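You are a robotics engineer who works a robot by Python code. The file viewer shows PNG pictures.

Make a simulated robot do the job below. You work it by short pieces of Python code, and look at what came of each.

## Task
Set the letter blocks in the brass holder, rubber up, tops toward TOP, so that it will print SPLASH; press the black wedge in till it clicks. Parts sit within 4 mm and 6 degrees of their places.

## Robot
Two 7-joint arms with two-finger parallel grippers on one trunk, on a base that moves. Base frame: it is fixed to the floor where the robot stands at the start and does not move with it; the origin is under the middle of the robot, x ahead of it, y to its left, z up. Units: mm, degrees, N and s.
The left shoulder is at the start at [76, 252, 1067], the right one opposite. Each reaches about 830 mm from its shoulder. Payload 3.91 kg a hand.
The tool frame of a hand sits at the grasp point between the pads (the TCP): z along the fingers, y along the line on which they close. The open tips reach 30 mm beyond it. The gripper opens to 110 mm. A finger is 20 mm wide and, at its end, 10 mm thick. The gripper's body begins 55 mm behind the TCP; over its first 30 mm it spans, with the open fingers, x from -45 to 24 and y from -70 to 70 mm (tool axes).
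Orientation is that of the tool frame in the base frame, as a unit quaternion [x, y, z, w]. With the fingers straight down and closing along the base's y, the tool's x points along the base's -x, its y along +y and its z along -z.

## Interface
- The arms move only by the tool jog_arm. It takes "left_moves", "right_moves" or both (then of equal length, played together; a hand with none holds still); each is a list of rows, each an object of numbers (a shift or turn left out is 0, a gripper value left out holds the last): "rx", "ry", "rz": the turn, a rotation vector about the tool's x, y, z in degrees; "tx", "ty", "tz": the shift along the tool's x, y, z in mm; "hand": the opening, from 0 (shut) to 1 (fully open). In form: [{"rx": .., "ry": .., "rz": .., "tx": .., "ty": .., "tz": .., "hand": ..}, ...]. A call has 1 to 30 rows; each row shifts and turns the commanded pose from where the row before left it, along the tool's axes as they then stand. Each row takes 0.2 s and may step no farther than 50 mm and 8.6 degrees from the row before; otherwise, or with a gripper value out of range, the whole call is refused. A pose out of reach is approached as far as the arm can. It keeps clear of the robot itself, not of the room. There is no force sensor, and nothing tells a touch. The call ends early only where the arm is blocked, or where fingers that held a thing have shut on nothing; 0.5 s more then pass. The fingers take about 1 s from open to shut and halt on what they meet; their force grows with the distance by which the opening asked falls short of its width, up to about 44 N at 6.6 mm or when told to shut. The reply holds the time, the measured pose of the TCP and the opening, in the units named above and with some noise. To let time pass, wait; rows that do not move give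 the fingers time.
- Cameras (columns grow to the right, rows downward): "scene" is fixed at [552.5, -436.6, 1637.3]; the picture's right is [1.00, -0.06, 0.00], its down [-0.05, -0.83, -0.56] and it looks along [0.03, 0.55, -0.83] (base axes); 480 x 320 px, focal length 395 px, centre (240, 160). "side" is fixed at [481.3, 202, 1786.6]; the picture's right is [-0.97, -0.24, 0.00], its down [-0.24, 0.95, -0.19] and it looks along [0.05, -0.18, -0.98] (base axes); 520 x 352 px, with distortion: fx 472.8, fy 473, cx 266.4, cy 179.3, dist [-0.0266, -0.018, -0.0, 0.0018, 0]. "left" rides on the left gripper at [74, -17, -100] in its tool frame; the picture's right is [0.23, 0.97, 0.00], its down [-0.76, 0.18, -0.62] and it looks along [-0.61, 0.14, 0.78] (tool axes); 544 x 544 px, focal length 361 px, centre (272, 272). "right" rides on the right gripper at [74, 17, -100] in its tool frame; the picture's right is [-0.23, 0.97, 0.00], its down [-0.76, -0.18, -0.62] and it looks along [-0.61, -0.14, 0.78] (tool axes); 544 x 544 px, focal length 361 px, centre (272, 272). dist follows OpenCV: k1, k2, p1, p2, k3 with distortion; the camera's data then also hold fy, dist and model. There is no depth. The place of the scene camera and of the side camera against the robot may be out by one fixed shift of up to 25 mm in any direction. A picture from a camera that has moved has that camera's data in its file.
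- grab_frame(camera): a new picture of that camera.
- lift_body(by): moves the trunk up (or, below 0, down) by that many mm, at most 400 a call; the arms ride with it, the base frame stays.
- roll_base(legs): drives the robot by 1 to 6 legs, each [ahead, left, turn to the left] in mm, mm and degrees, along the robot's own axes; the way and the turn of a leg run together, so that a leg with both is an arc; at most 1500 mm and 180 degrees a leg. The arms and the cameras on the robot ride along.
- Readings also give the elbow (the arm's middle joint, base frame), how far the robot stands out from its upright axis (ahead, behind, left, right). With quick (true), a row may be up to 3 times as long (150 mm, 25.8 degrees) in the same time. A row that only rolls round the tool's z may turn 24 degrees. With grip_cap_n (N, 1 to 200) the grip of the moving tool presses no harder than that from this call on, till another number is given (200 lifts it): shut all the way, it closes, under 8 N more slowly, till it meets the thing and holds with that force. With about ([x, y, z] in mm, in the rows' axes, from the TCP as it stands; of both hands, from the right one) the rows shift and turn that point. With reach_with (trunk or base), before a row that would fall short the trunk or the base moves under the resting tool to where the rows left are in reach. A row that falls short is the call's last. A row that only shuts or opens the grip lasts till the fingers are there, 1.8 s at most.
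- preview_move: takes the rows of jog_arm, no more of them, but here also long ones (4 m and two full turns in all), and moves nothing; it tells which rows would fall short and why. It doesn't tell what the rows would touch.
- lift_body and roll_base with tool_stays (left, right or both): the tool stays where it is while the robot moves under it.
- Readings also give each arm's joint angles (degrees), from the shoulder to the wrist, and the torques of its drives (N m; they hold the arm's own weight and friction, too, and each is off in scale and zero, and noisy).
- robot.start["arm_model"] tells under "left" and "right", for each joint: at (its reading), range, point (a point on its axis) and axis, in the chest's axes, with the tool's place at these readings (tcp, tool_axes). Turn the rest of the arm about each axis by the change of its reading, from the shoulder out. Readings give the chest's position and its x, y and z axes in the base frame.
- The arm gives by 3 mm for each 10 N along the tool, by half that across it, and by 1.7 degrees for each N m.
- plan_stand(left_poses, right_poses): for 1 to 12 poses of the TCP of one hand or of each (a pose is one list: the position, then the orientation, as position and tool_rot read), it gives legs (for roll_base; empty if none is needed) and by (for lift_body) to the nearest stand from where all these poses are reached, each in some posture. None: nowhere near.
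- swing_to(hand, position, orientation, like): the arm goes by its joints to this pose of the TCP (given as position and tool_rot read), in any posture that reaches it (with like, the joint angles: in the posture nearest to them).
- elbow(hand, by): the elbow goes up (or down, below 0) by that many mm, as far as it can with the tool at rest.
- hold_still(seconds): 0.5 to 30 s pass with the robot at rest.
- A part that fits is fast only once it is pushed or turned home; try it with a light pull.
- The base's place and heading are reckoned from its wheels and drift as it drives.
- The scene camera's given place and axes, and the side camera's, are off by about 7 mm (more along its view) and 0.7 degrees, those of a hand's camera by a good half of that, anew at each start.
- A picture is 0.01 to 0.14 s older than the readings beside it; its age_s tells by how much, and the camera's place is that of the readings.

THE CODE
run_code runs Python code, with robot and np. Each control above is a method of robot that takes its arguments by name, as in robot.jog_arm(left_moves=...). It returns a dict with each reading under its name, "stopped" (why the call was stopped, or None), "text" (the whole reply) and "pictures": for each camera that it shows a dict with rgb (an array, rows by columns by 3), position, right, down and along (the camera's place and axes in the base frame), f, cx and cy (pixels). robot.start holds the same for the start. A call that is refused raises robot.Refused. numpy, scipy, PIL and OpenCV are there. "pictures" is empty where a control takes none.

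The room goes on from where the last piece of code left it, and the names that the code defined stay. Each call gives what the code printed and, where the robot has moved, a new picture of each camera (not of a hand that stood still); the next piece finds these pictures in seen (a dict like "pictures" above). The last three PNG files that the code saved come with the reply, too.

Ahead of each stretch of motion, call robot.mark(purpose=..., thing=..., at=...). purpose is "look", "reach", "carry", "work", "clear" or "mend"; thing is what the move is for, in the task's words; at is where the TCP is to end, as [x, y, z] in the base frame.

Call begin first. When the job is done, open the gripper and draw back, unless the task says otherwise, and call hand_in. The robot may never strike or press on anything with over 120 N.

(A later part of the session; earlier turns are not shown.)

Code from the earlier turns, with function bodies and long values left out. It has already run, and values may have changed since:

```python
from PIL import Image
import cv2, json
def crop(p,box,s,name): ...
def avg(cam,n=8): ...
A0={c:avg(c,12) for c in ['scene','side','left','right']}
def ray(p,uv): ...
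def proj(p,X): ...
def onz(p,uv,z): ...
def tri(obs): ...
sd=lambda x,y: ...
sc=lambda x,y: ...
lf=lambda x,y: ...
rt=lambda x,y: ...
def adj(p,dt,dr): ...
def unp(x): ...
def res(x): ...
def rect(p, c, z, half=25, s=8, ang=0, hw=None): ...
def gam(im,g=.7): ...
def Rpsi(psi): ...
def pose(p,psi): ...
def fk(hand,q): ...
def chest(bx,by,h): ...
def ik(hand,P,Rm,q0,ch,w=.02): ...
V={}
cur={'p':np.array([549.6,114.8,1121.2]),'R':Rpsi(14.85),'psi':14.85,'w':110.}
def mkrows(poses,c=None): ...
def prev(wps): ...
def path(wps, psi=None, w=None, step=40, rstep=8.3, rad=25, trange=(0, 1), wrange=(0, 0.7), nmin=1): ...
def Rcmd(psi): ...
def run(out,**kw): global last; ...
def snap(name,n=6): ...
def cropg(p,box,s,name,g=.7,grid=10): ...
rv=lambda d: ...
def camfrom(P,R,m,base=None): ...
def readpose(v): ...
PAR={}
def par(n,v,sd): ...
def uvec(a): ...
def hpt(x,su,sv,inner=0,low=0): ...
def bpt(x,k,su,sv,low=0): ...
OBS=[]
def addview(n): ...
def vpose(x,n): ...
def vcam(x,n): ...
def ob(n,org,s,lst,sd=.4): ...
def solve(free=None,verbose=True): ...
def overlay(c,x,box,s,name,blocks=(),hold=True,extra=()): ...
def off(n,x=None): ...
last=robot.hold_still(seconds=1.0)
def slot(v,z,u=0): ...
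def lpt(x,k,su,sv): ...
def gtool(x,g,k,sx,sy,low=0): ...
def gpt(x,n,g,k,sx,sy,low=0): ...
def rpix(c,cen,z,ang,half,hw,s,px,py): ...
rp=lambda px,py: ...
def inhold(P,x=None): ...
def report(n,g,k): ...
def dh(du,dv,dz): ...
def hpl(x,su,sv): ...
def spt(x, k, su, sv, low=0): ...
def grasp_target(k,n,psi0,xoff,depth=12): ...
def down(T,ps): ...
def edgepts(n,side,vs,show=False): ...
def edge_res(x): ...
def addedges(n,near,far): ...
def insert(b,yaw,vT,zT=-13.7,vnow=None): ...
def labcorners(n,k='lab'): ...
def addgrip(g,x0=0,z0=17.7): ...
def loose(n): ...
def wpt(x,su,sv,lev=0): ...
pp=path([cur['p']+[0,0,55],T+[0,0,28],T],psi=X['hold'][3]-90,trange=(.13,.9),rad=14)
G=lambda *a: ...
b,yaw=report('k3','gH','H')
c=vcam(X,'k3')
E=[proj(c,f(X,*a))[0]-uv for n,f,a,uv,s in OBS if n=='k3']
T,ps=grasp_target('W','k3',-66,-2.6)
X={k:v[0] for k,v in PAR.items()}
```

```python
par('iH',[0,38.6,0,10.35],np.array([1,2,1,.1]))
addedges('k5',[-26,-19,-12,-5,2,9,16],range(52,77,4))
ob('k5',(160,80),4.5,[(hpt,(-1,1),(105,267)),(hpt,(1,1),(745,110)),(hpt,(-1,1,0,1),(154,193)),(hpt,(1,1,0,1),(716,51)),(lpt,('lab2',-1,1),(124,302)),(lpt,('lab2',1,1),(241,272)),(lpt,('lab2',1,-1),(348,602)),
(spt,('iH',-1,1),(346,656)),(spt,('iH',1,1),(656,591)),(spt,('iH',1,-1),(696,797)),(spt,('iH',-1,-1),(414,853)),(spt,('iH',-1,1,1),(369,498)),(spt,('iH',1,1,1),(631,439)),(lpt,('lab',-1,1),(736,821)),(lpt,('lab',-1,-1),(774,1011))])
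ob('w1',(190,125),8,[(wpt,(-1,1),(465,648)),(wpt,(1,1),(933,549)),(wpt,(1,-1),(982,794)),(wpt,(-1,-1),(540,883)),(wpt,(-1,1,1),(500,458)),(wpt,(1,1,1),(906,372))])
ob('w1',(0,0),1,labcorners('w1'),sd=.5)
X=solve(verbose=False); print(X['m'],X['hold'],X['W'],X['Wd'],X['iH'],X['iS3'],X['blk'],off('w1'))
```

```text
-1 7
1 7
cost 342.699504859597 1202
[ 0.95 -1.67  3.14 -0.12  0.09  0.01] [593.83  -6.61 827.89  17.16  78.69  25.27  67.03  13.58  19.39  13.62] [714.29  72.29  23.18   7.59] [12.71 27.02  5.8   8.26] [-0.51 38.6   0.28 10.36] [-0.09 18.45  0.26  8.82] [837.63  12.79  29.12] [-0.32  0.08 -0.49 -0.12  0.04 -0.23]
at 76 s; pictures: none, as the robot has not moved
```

```python
T,ps=grasp_target('W','w1',-66,-2.4,depth=11.5); print(T,ps)
run(down(T,ps)); snap('w2'); addview('w2'); X={k:v[0] for k,v in PAR.items()}
overlay(vcam(X,'w2'),X,(190,125,350,285),6,'a.png',[],False,extra=[[wpt(X,*a) for a in [(-1,-1),(1,-1),(1,1),(-1,1)]]])
```

```text
[713.67  74.42 856.61] -66.58367738138207
t 76.7 rows 3 stopped None cmd [713.67  74.42 856.61] -66.6 err [-0.17  1.48  0.39] [-0.06 -0.1  -0.42] w 42.1 
   q [128.4, 37.9, -102.2, 92.2, -85.3, 81.6, -44.8] tau [19.35, 0.89, 11.13, 0.3, -0.14, 0.15, 0.34] chest [176.6, 146.7, 1075.5]
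at 77 s; pictures: scene, right, side, a.png
```

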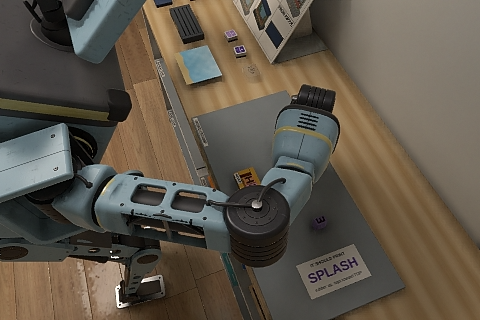

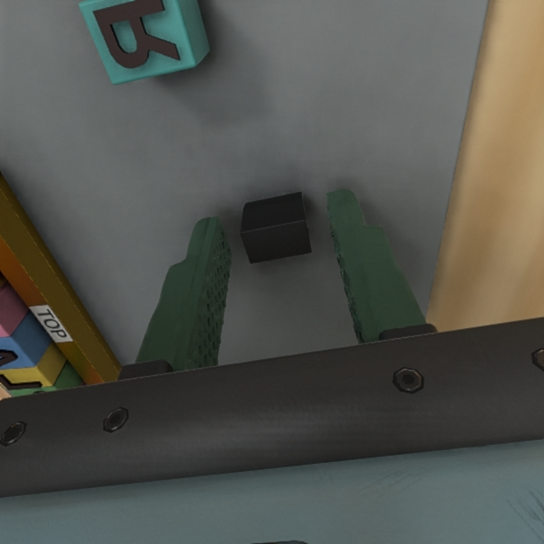

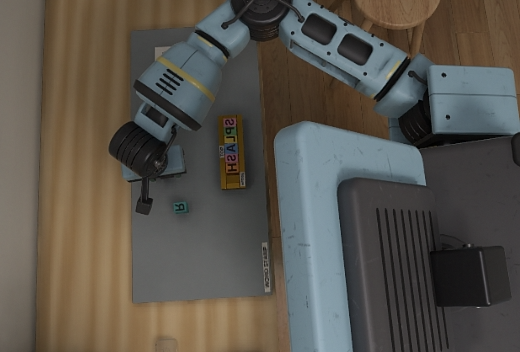

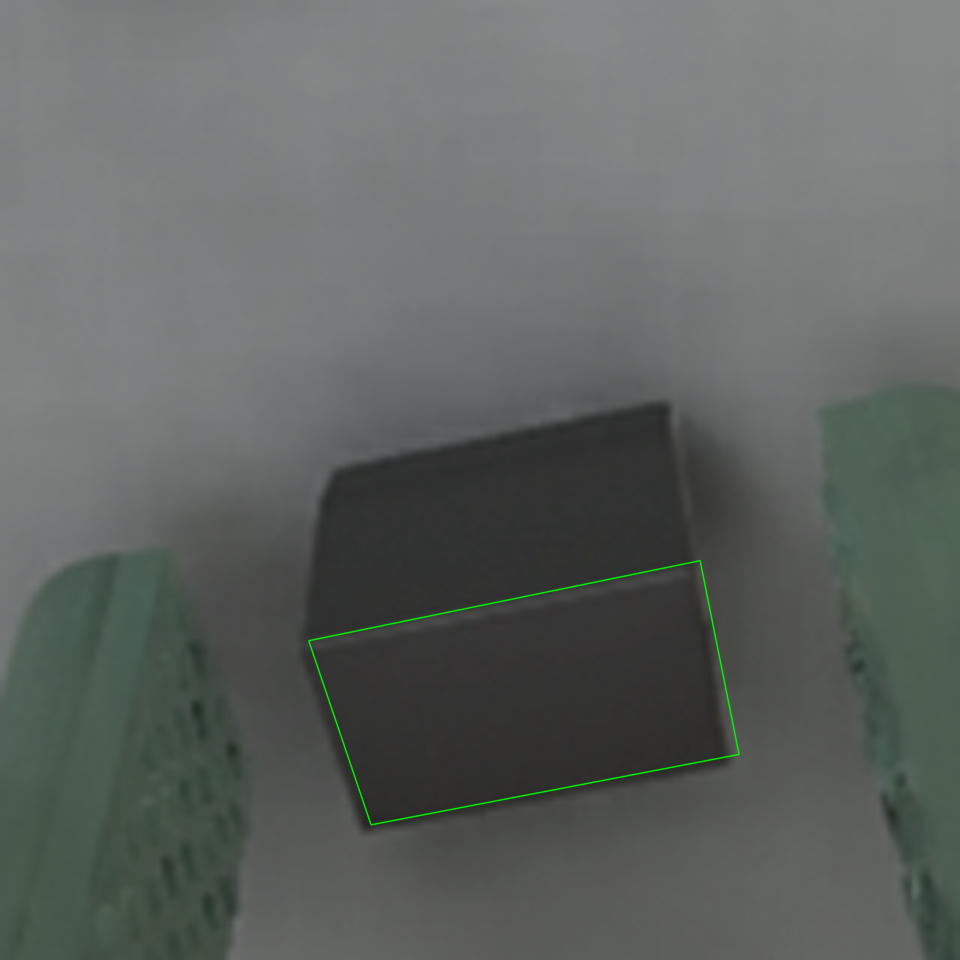

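```python
run([(cur['p'],cur['psi'],0)],grip_cap_n=200)
T=slot(59+2.7,881)-[.9,.5,0]
pp=path([cur['p']+[0,0,55],T+[0,0,30],T],psi=X['hold'][3]-90,trange=(.13,.9),rad=14)
robot.mark(purpose='carry',thing='black wedge',at=list(map(float,slot(60.5,862))))
run(pp); snap('w3'); addview('w3'); loose('w3'); X={k:v[0] for k,v in PAR.items()}
cropg(V['w3'],(190,125,350,310),7,'a.png',.5)
```

```text
t 77.2 rows 1 stopped None cmd [713.67  74.42 856.61] -66.6 err [-0.27  1.38  0.29] [-0.06 -0.1   0.16] w 24.7 
   q [128.4, 37.9, -102.1, 92.2, -85.4, 81.6, -45.2] tau [19.75, 0.51, 11.61, -0.34, -0.06, 0.24, 0.35] chest [176.5, 146.7, 1075.5]
t 79.1 rows 7 stopped None cmd [574.73  51.84 881.  ] -72.8 err [0.57 0.46 1.4 ] [0.3  0.21 0.09] w 24.8 
   q [134.2, 48.3, -102.9, 124.8, -85.3, 82.1, -17.2] tau [14.59, 0.06, 10.13, -0.58, -0.27, 0.07, 0.29] chest [176.5, 146.7, 1075.9]
at 79 s; pictures: scene, right, side, a.png
```

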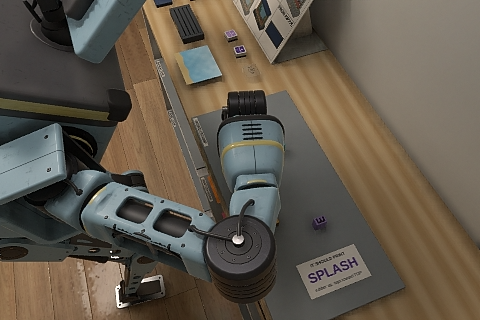

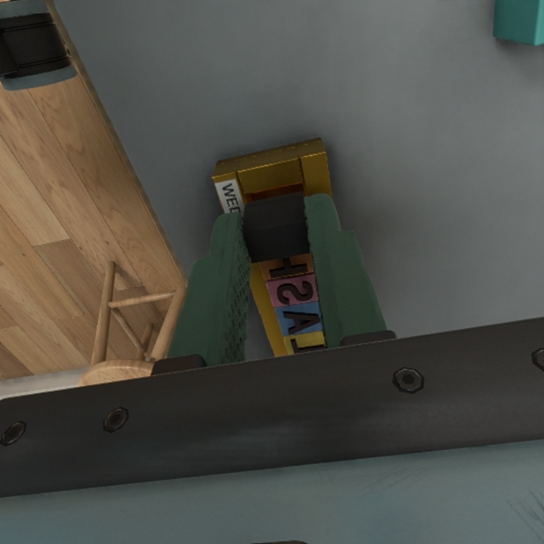

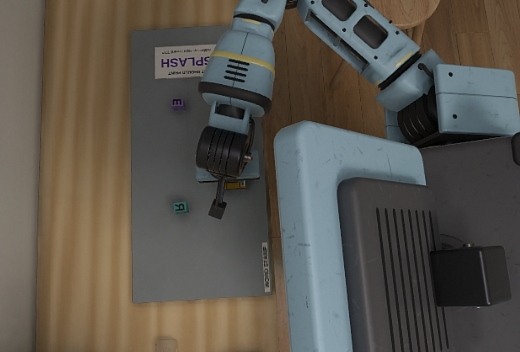

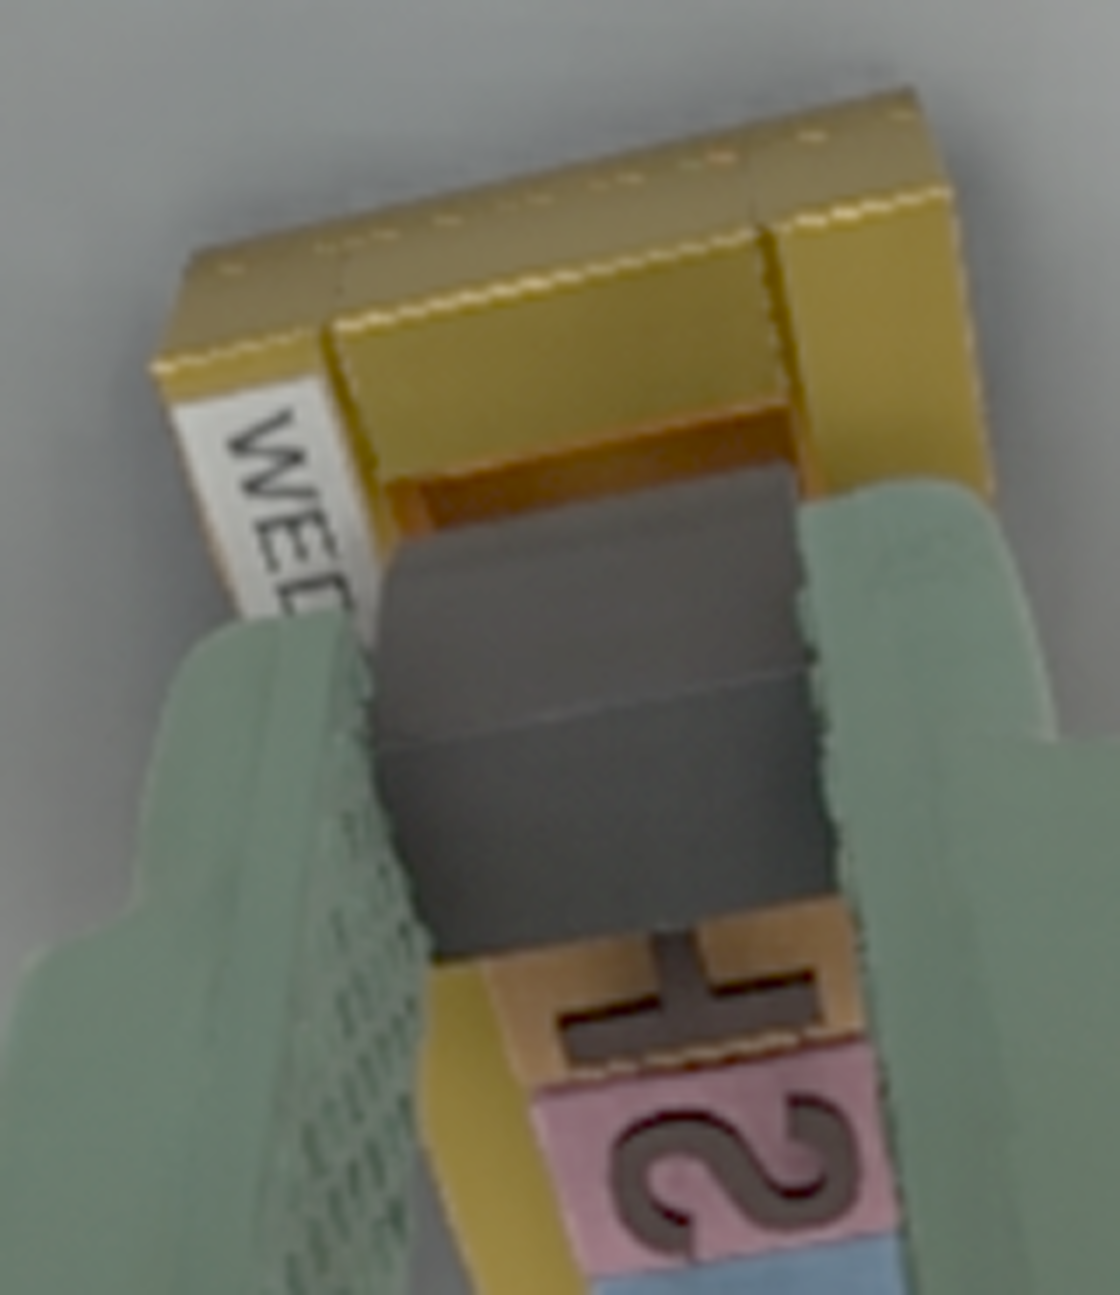

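```python
def gw(x,n,g,sx,sy,low=0):
    a=x[g]; d=x['Wd']; P,R=vpose(x,n)
    return P+R@(a[:3]+rv([a[4],a[3],0])@np.array([sx*(d[2] if low else x['W'][3]),sy*d[0],low*d[1]]))
addgrip('gW',-2.9,20.7); G=lambda *a:(gw,('w3','gW')+a)
ob('w3',(190,125),7,[(*G(1,-1),(364,754)),(*G(1,1),(818,663)),(*G(1,-1,1),(398,546)),(*G(1,1,1),(791,463)),(*G(-1,-1),(431,966)),
(lpt,('lab2',-1,1),(173,407)),(lpt,('lab2',1,1),(318,373)),(hpt,(-1,1),(147,369)),(hpt,(1,1),(951,186)),(hpt,(-1,1,0,1),(191,252)),(hpt,(1,1,0,1),(912,85)),(spt,('iS3',-1,-1),(588,1283))])
addedges('w3',[-21,-14,-7,0,7,14,21],range(63,77,3))
X=solve(['w3','gW'])
def repW(n,g='gW'):
    P,R=vpose(X,n); yaw=(np.degrees(np.arctan2(R[1,1],R[0,1]))-X['hold'][3]+90)%180-90
    b=inhold(gw(X,n,g,0,0,1)); print('bottom',b,'top',inhold(gw(X,n,g,0,0,0)),'yaw',round(yaw,2),'off',off(n),'grip',X[g]); return b,yaw
b,yaw=repW('w3')
c=vcam(X,'w3'); E=[proj(c,f(X,*a))[0]-uv for n,f,a,uv,s in OBS if n=='w3']; print(np.round(E,1).tolist())
assert abs(b[0])<1.5 and 56<b[1]<62 and 2.5<b[2]<8.5 and np.abs(E).max()<1.5
p0=cur['p'].copy(); ps=cur['psi']-yaw; PW=p0+dh(-b[0],58.0-b[1],-b[2])  # commanded place with the wedge's foot at rim level
run([(PW+[0,0,z],ps,None) for z in (2.5,-1.5,-5,-8,-10.5)]); snap('w4'); addview('w4'); loose('w4'); X={k:v[0] for k,v in PAR.items()}
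cropg(V['w4'],(190,125,350,310),7,'a.png',.5)
```

```text
-1 7
1 5
w3 [ 0.34  0.5  -0.14  0.06  0.    0.  ] +- [0.13 0.17 0.28 0.12 0.11 0.08]
gW [-2.52 -0.02 21.35  0.39 -0.11] +- [0.3  0.09 0.49 0.28 0.17]
cost 325.28994566950956 900
bottom [ 0.2  59.92  5.3 ] top [ 0.19 59.56 32.32] yaw 0.09 off [1.06 0.82 0.57 0.31 0.2  0.09] grip [-2.52 -0.02 21.35  0.39 -0.11]
[[-0.3, -0.1], [0.1, -0.2], [-0.2, 0.1], [-0.1, 0.0], [0.4, 0.2], [-0.1, 0.3], [0.1, 0.5], [0.6, -0.4], [-0.2, 0.1], [-0.4, -0.2], [0.5, -0.3], [0.0, -0.3]]
t 80.3 rows 5 stopped None cmd [575.11  49.96 865.2 ] -72.9 err [0.79 0.64 0.  ] [0.3  0.21 0.18] w 24.8 
   q [132.3, 48.5, -103.8, 124.7, -87.6, 80.9, -17.2] tau [14.94, -0.21, 10.28, 0.5, -0.24, 0.27, 0.32] chest [176.4, 146.7, 1075.9]
at 80 s; pictures: scene, right, side, a.png
```

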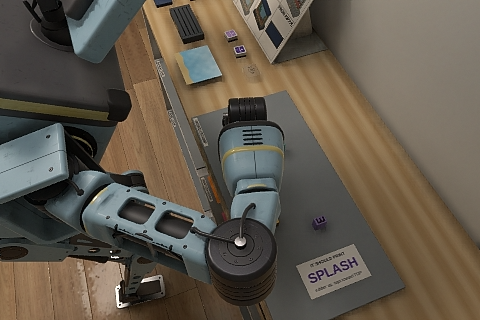

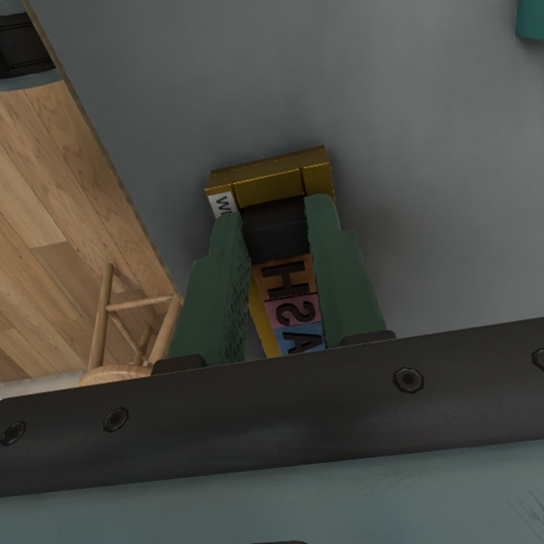

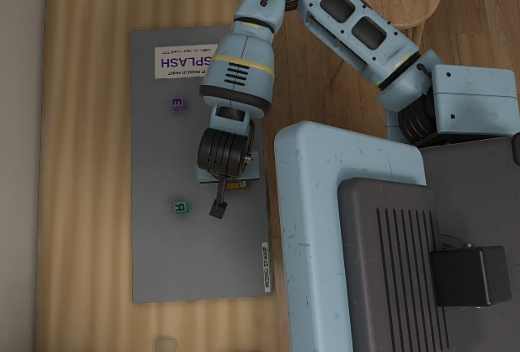

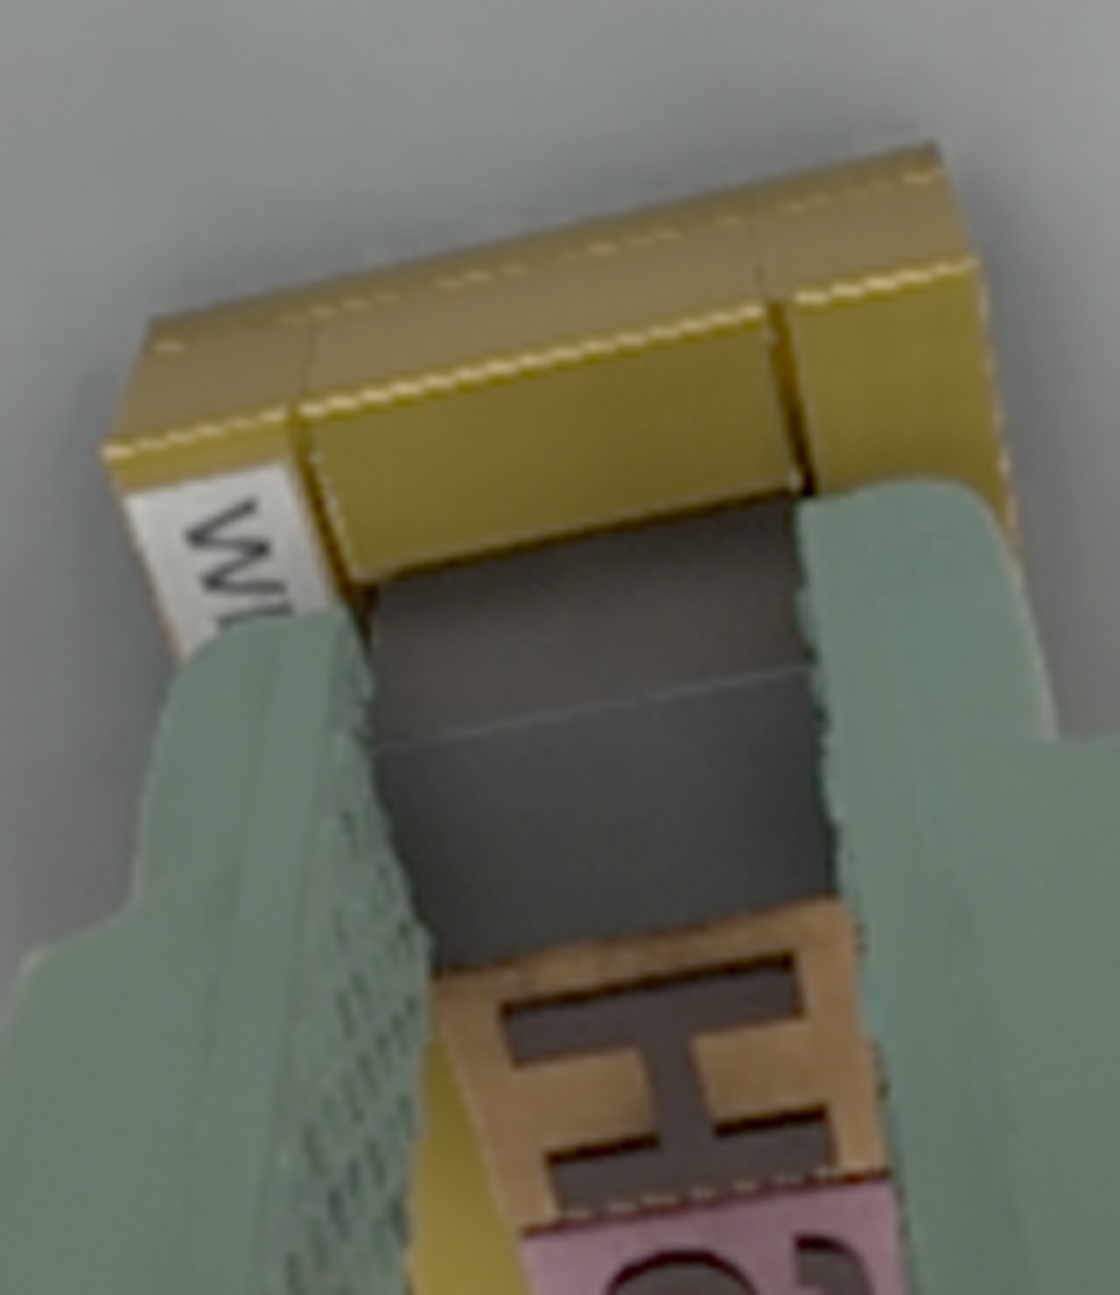

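```python
tau0=np.array(last['right_joint torques'])*.5+np.array(V['w3']['read']['right_joint torques'])*.5
def force(r):
    q=np.array(r['right_joint angles']); CA=np.array(r['chest axes']).T
    J=np.array([CA@(fk('right',q+np.eye(7)[i]*.01)[0]-fk('right',q)[0])/np.radians(.01)/1000 for i in range(7)])
    w=1/np.array([.6,.5,.4,.25,.08,.08,.05])
    return -np.linalg.lstsq(J*w[:,None],(np.array(r['right_joint torques'])-tau0)*w,rcond=None)[0]
robot.mark(purpose='work',thing='black wedge',at=list(map(float,PW+[0,0,-14])))
r=run([(PW+[0,0,z],ps,None) for z in (-13,-15.5,-18,-20,-21.5,-21.5)]); print('force on hand',force(r))
snap('w5'); addview('w5'); loose('w5'); X={k:v[0] for k,v in PAR.items()}
cropg(V['w5'],(190,125,350,310),7,'a.png',.5)
```

```text
t 81.6 rows 6 stopped None cmd [575.11  49.96 854.2 ] -72.9 err [1.79 1.34 7.7 ] [-0.09  0.07  0.09] w 24.8 
   q [131.9, 48.1, -103.9, 124.7, -88.3, 80.9, -16.8] tau [8.78, -0.36, 4.39, -0.55, -0.3, 0.03, 0.59] chest [175.3, 147.4, 1076.4]
force on hand [-0.8  -0.65 19.28]
at 82 s; pictures: scene, side, a.png
```

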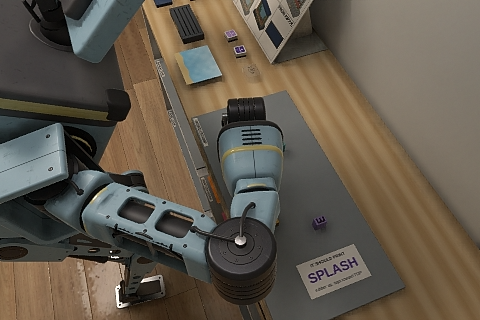

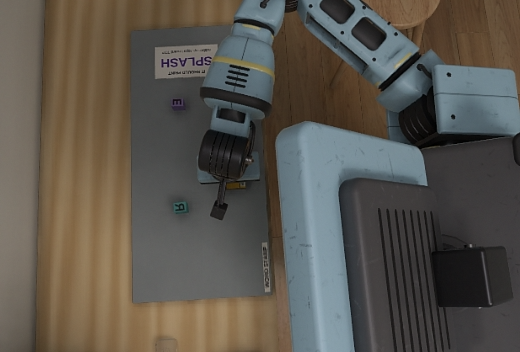

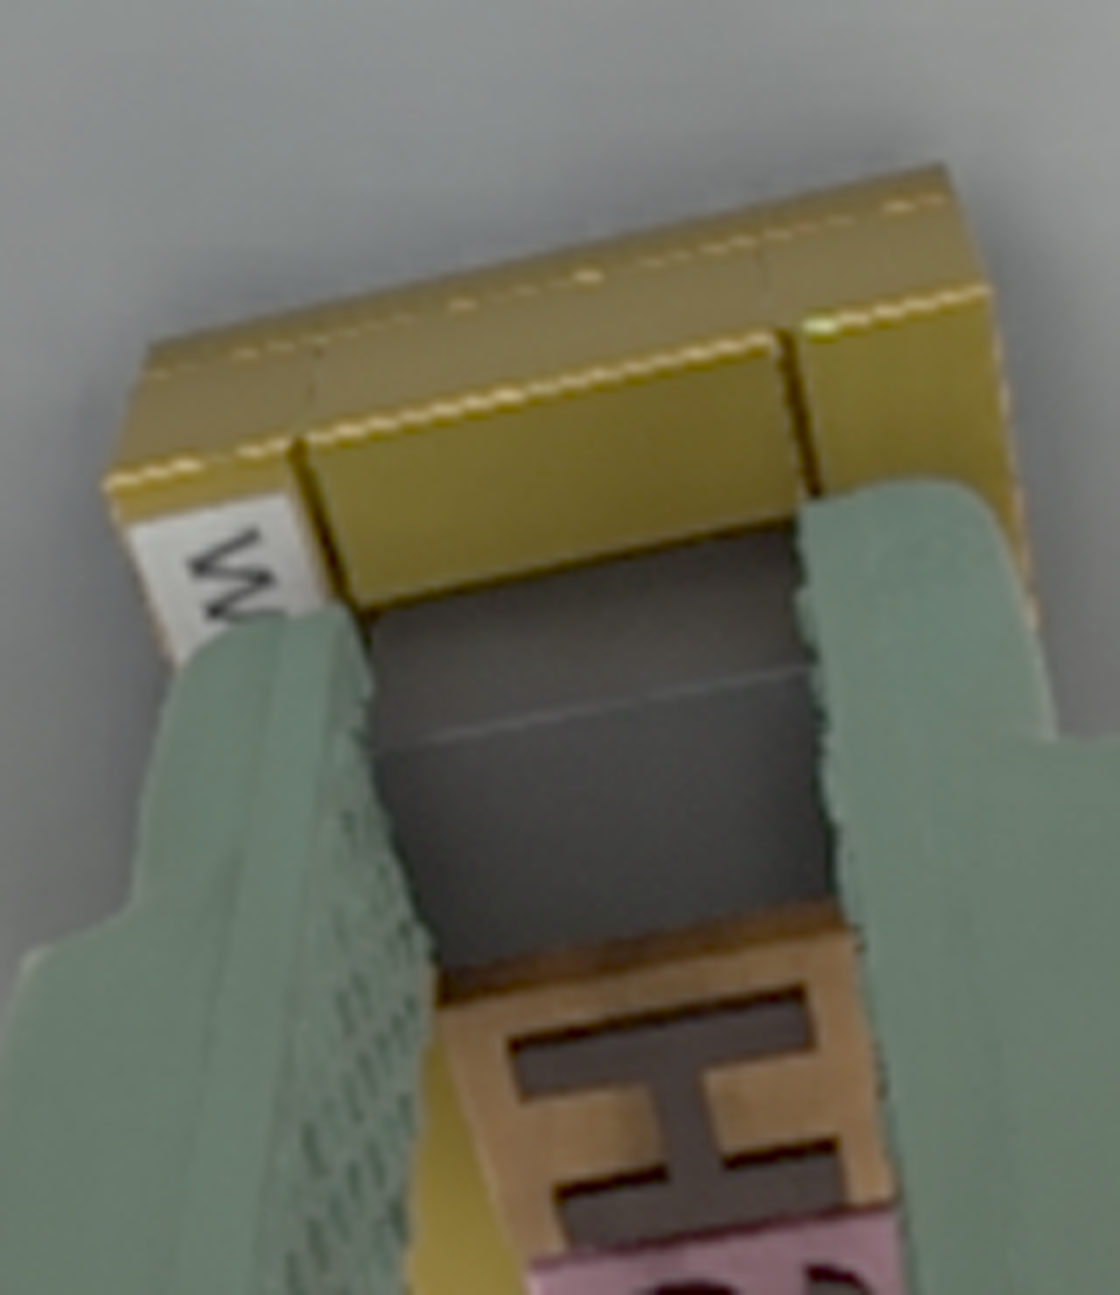

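```python
def endobs(n,pts):
    ob(n,(190,125),7,[(f,a,p) for (f,a),p in zip([(lpt,('lab2',-1,1)),(lpt,('lab2',1,1)),(hpt,(-1,1)),(hpt,(1,1)),(hpt,(-1,1,0,1)),(hpt,(1,1,0,1))],pts)])
    addedges(n,[-7,0,7,14,21],range(64,77,3))
endobs('w4',[(125,495),(286,459),(98,453),(976,255),(152,320),(935,139)])
endobs('w5',[(128,526),(289,489),(101,485),(991,285),(150,344),(945,160)])
X=solve(['w4','w5']); repW('w4'); repW('w5')
r=run([(PW+[0,0,z],ps,None) for z in (-23.5,-25.5,-25.5)]); print('force on hand',force(r)); snap('w6')
r=run([(PW+[0,0,z],ps,None) for z in (-21,-17,-14,-12.6,-11.8,-11.8)]); print('force on hand',force(r))
snap('w7'); addview('w7'); loose('w7'); X={k:v[0] for k,v in PAR.items()}
cropg(V['w6'],(190,125,350,310),7,'a.png',.5);cropg(V['w7'],(190,125,350,310),7,'b.png',.5)
```

```text
-1 5
1 4
-1 5
1 3
w4 [ 0.15  0.43  0.79  0.08  0.01 -0.04] +- [0.1  0.17 0.31 0.12 0.12 0.11]
w5 [-0.41  0.44  0.6   0.06 -0.01  0.06] +- [0.1  0.17 0.3  0.12 0.11 0.1 ]
cost 377.2435118190333 942
bottom [  0.29  57.99 -10.79] top [ 0.29 57.61 16.23] yaw 0.08 off [1.36 0.84 0.28 0.38 0.23 0.17] grip [-2.52 -0.02 21.35  0.39 -0.11]
bottom [  0.02  58.54 -13.41] top [-0.04 58.35 13.61] yaw 0.07 off [ 0.75  1.58  8.65  0.02 -0.01  0.17] grip [-2.52 -0.02 21.35  0.39 -0.11]
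t 82.3 rows 3 stopped None cmd [575.11  49.96 850.2 ] -72.9 err [ 1.79  1.44 11.6 ] [-0.04 -0.25  0.02] w 24.8 
   q [131.8, 48.1, -103.9, 124.6, -88.5, 81.0, -16.7] tau [5.68, -0.61, 1.71, 0.09, -0.56, -0.39, 0.41] chest [174.7, 146.3, 1076.6]
force on hand [-1.61 -2.77 29.79]
t 83.6 rows 6 stopped None cmd [575.11  49.96 863.9 ] -72.9 err [ 1.79  1.34 -2.  ] [-0.07 -0.09  0.02] w 24.8 
   q [131.8, 48.3, -103.6, 125.0, -88.5, 81.1, -16.5] tau [15.56, 0.62, 10.56, -0.12, -0.07, 1.03, 0.23] chest [176.1, 147.7, 1075.7]
force on hand [ 0.81  4.43 -4.12]
at 84 s; pictures: scene, side, a.png, b.png
```

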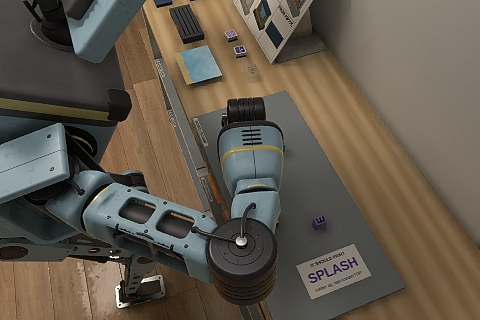

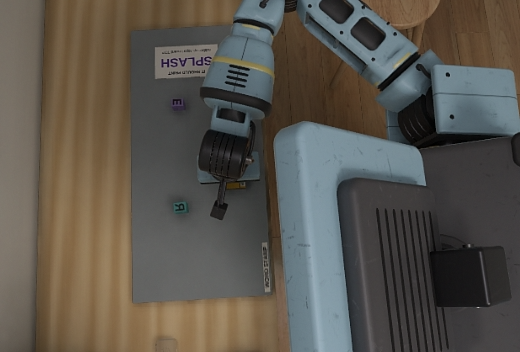

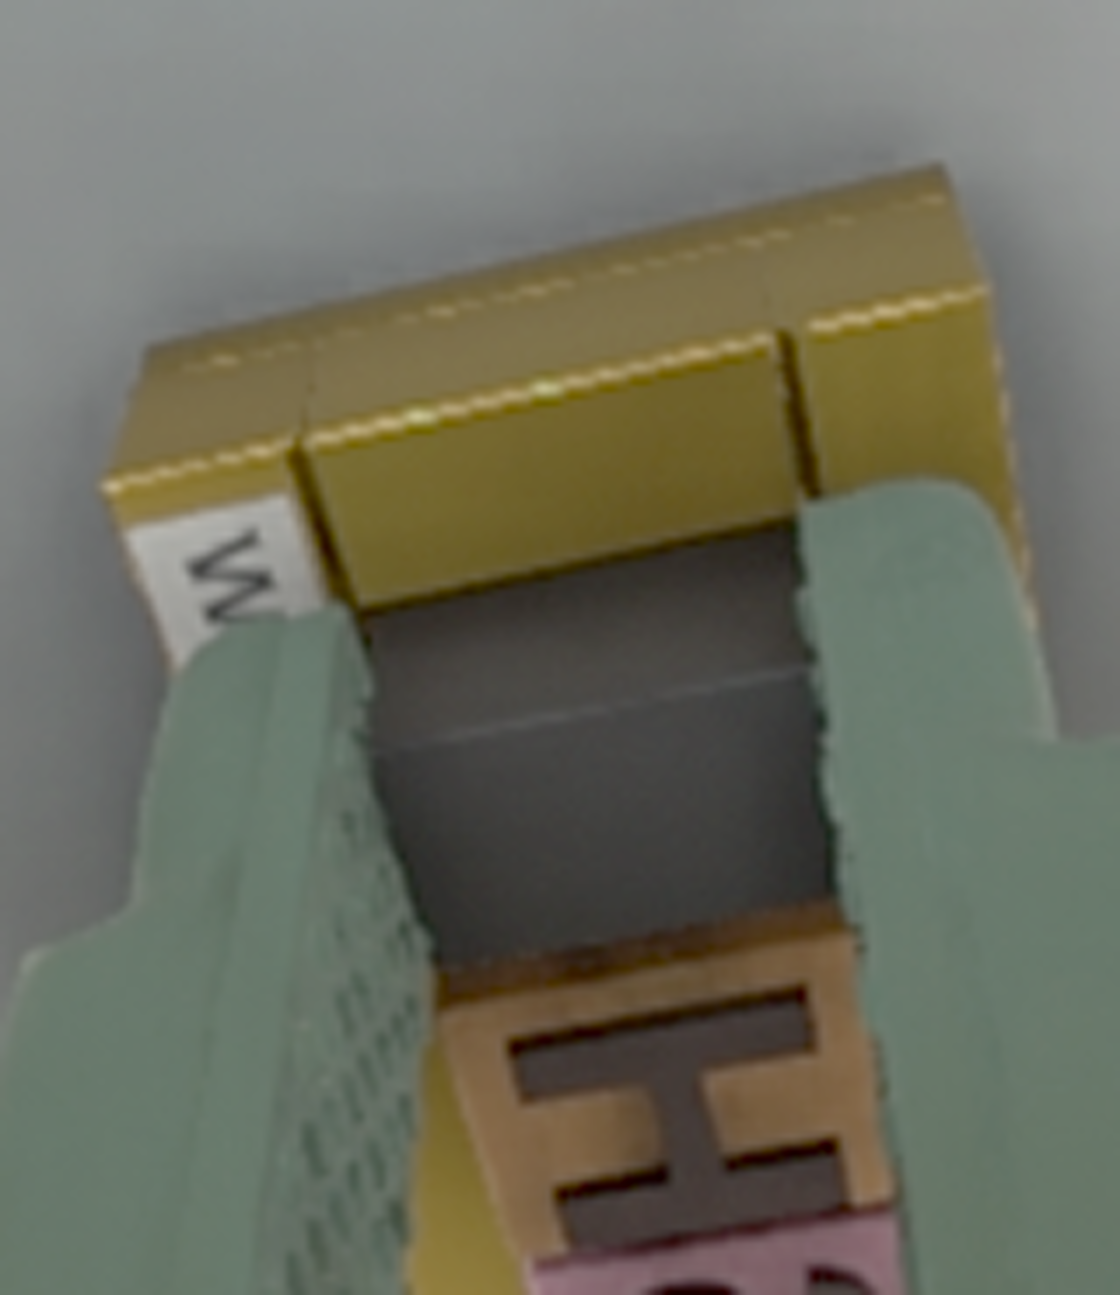

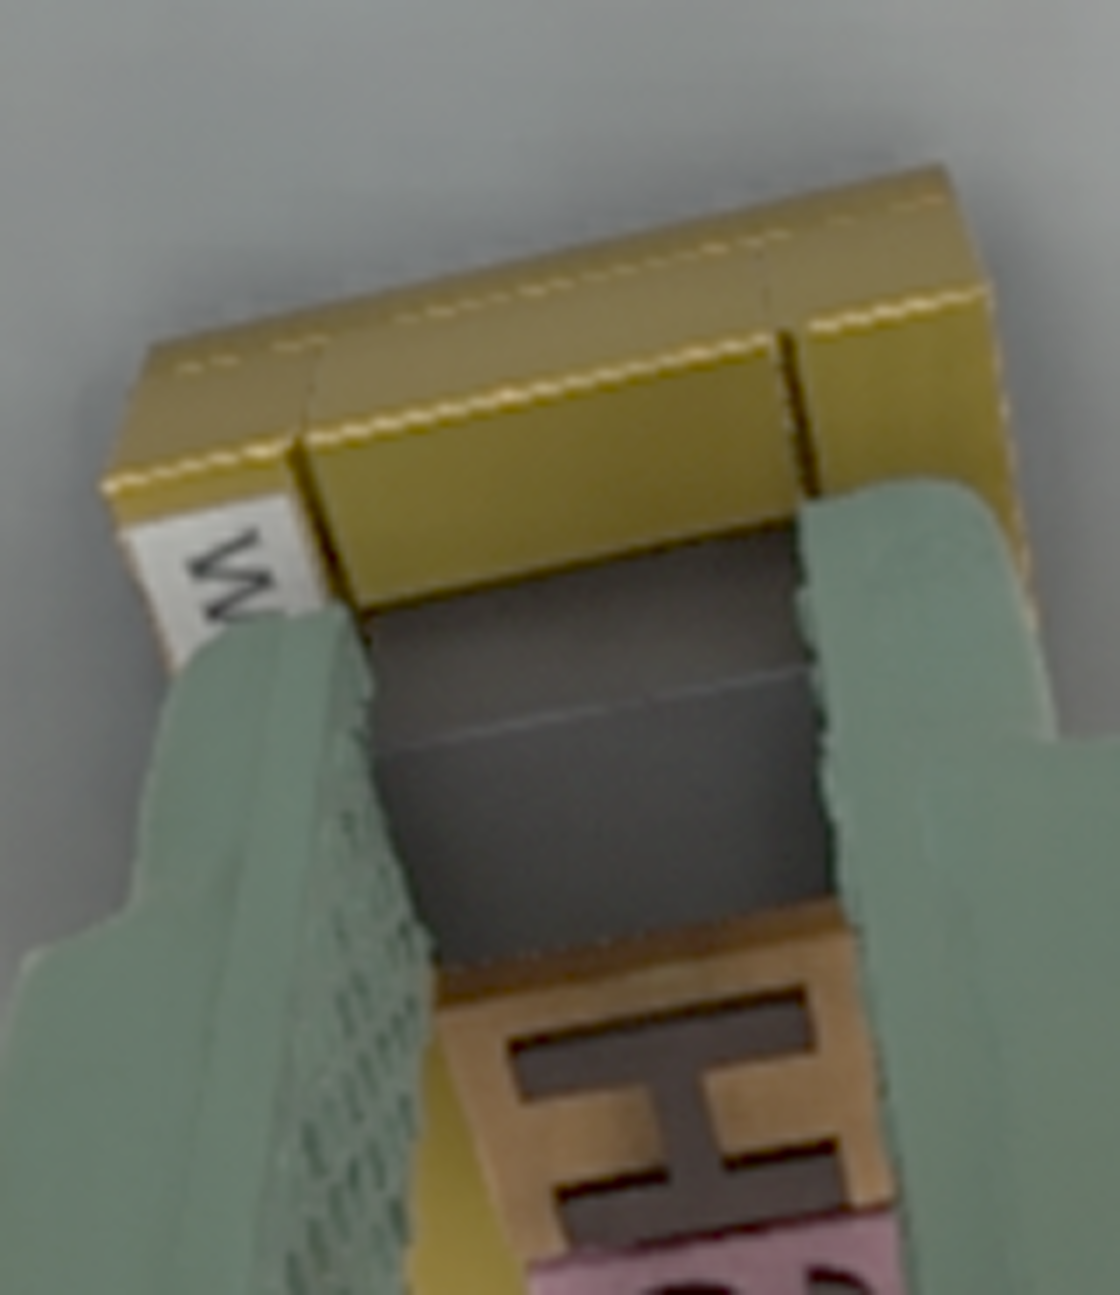

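```python
def shift(a,b,box):
    g=lambda n: cv2.cvtColor(V[n]['rgb'],cv2.COLOR_RGB2GRAY)[box[1]:box[3],box[0]:box[2]].astype(np.float32)
    _,M=cv2.findTransformECC(g(a),g(b),np.eye(2,3,dtype=np.float32),cv2.MOTION_TRANSLATION); return M[:,2]
for a,b in [('w4','w5'),('w5','w6'),('w6','w7')]:
    print(a,b,'holder end',shift(a,b,(195,140,340,190)),'letters',shift(a,b,(266,270,314,345)),'R block',shift(a,b,(500,0,544,60)))
c=vcam(X,'w5'); P=spt(X,'iH',0,0); print('expected for a 1.3 mm rise',proj(c,P-[0,0,1.3])-proj(c,P))
```

```text
w4 w5 holder end [1.27 3.69] letters [1.22 4.44] R block [4.24 2.03]
w5 w6 holder end [-0.05  0.22] letters [0.18 0.14] R block [-0.31 -0.62]
w6 w7 holder end [ 0.09 -0.18] letters [-0.12  0.04] R block [0.29 0.57]
expected for a 1.3 mm rise [[-0.11 -1.98]]
at 84 s; pictures: none, as the robot has not moved
```

```python
T=slot(-25,975,-40)
robot.mark(purpose='clear',thing='black wedge',at=list(map(float,T)))
Pn=PW+dh(0,.4,-13.3)
run([(Pn,ps,None),(Pn,ps,46)])
pp=path([cur['p']+[0,0,55],T],rad=22)
pp=[(p,q,110 if p[2]>895 else None) for p,q,w in pp]
run(pp); snap('f1',10); addview('f1'); loose('f1'); X={k:v[0] for k,v in PAR.items()}
c=vcam(X,'f1'); im=gam(rect(c,X['hold'],843.2,34,7,X['hold'][3],92),.65)
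Image.fromarray(np.vstack([im,im[:,::-1]])).save('a.png')
sd2=avg('side',10)
Image.fromarray(np.hstack([cv2.resize(gam(q['rgb'])[80:310,120:290],None,fx=4,fy=4,interpolation=cv2.INTER_CUBIC) for q in (A0['side'],sd2)])).save('c.png')
```

```text
t 84.3 rows 2 stopped None cmd [574.99  50.34 862.4 ] -72.9 err [ 1.91  0.76 -0.5 ] [-0.07 -0.09  0.09] w 45.7 
   q [131.7, 48.2, -103.6, 124.9, -88.5, 81.1, -16.5] tau [15.93, 0.78, 10.43, 0.26, -0.14, 0.18, 0.21] chest [175.9, 147.3, 1075.8]
t 86.0 rows 6 stopped None cmd [562.99 -42.3  975.  ] -72.9 err [ 0.41  0.8  -0.5 ] [ 0.21 -0.3   0.09] w 110.1 
   q [146.2, 65.9, -97.3, 130.0, -73.1, 94.8, -28.1] tau [12.2, -2.13, 9.99, -0.81, 0.03, 0.4, 0.25] chest [175.9, 147.4, 1076.2]
at 86 s; pictures: scene, right, side, a.png, c.png
```

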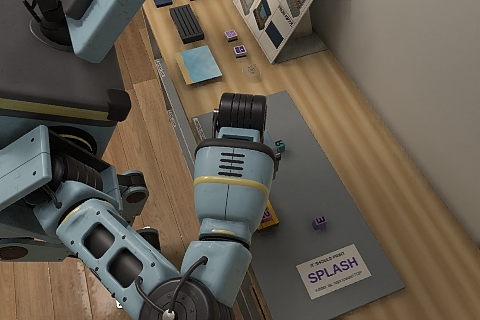

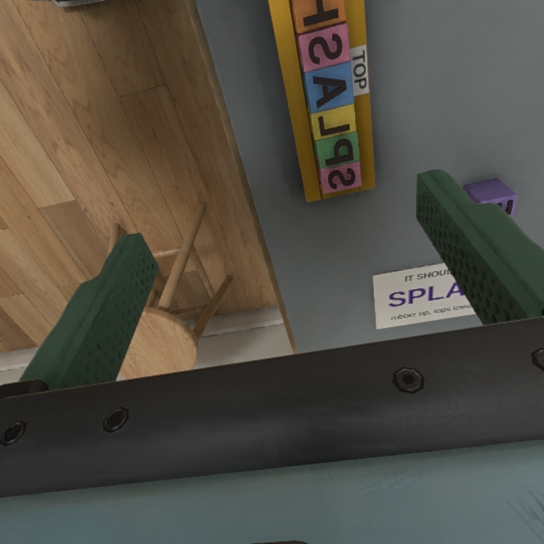

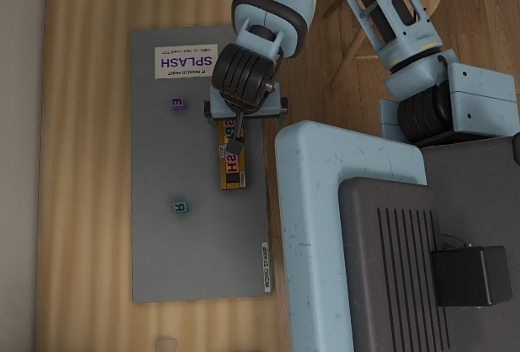

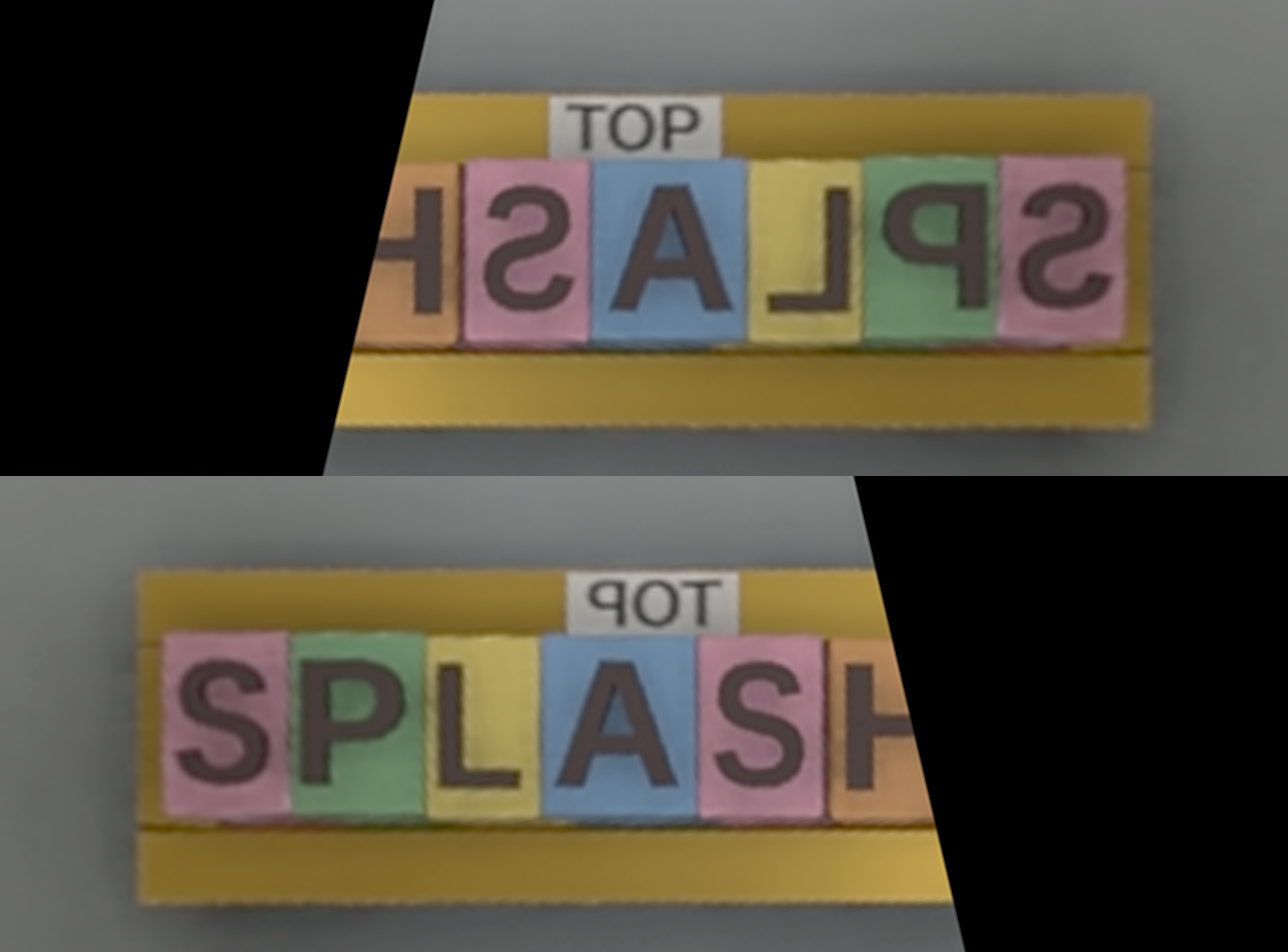

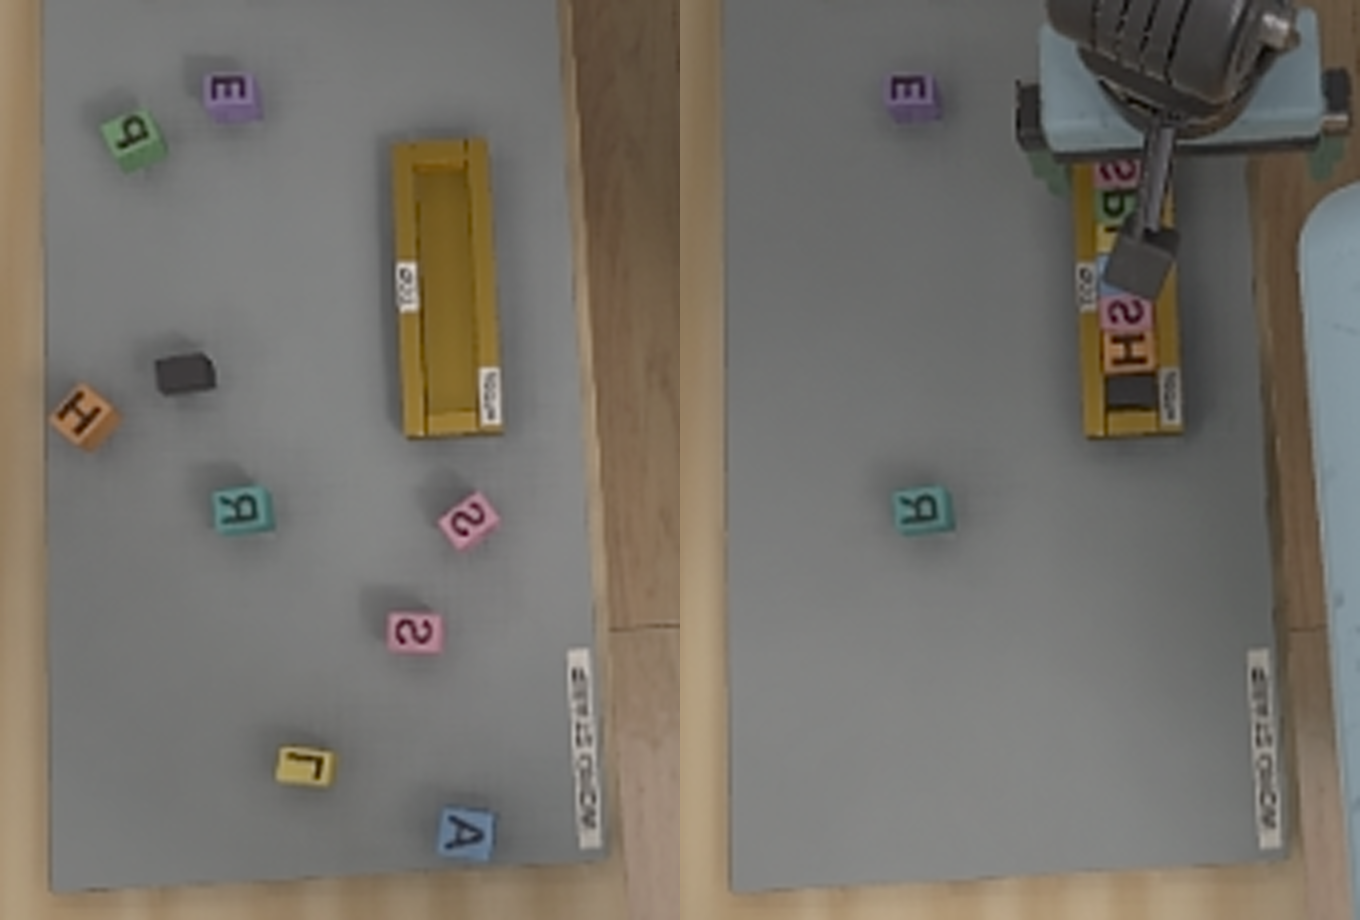

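Request:
hand_in()

```text
Handed in.
```

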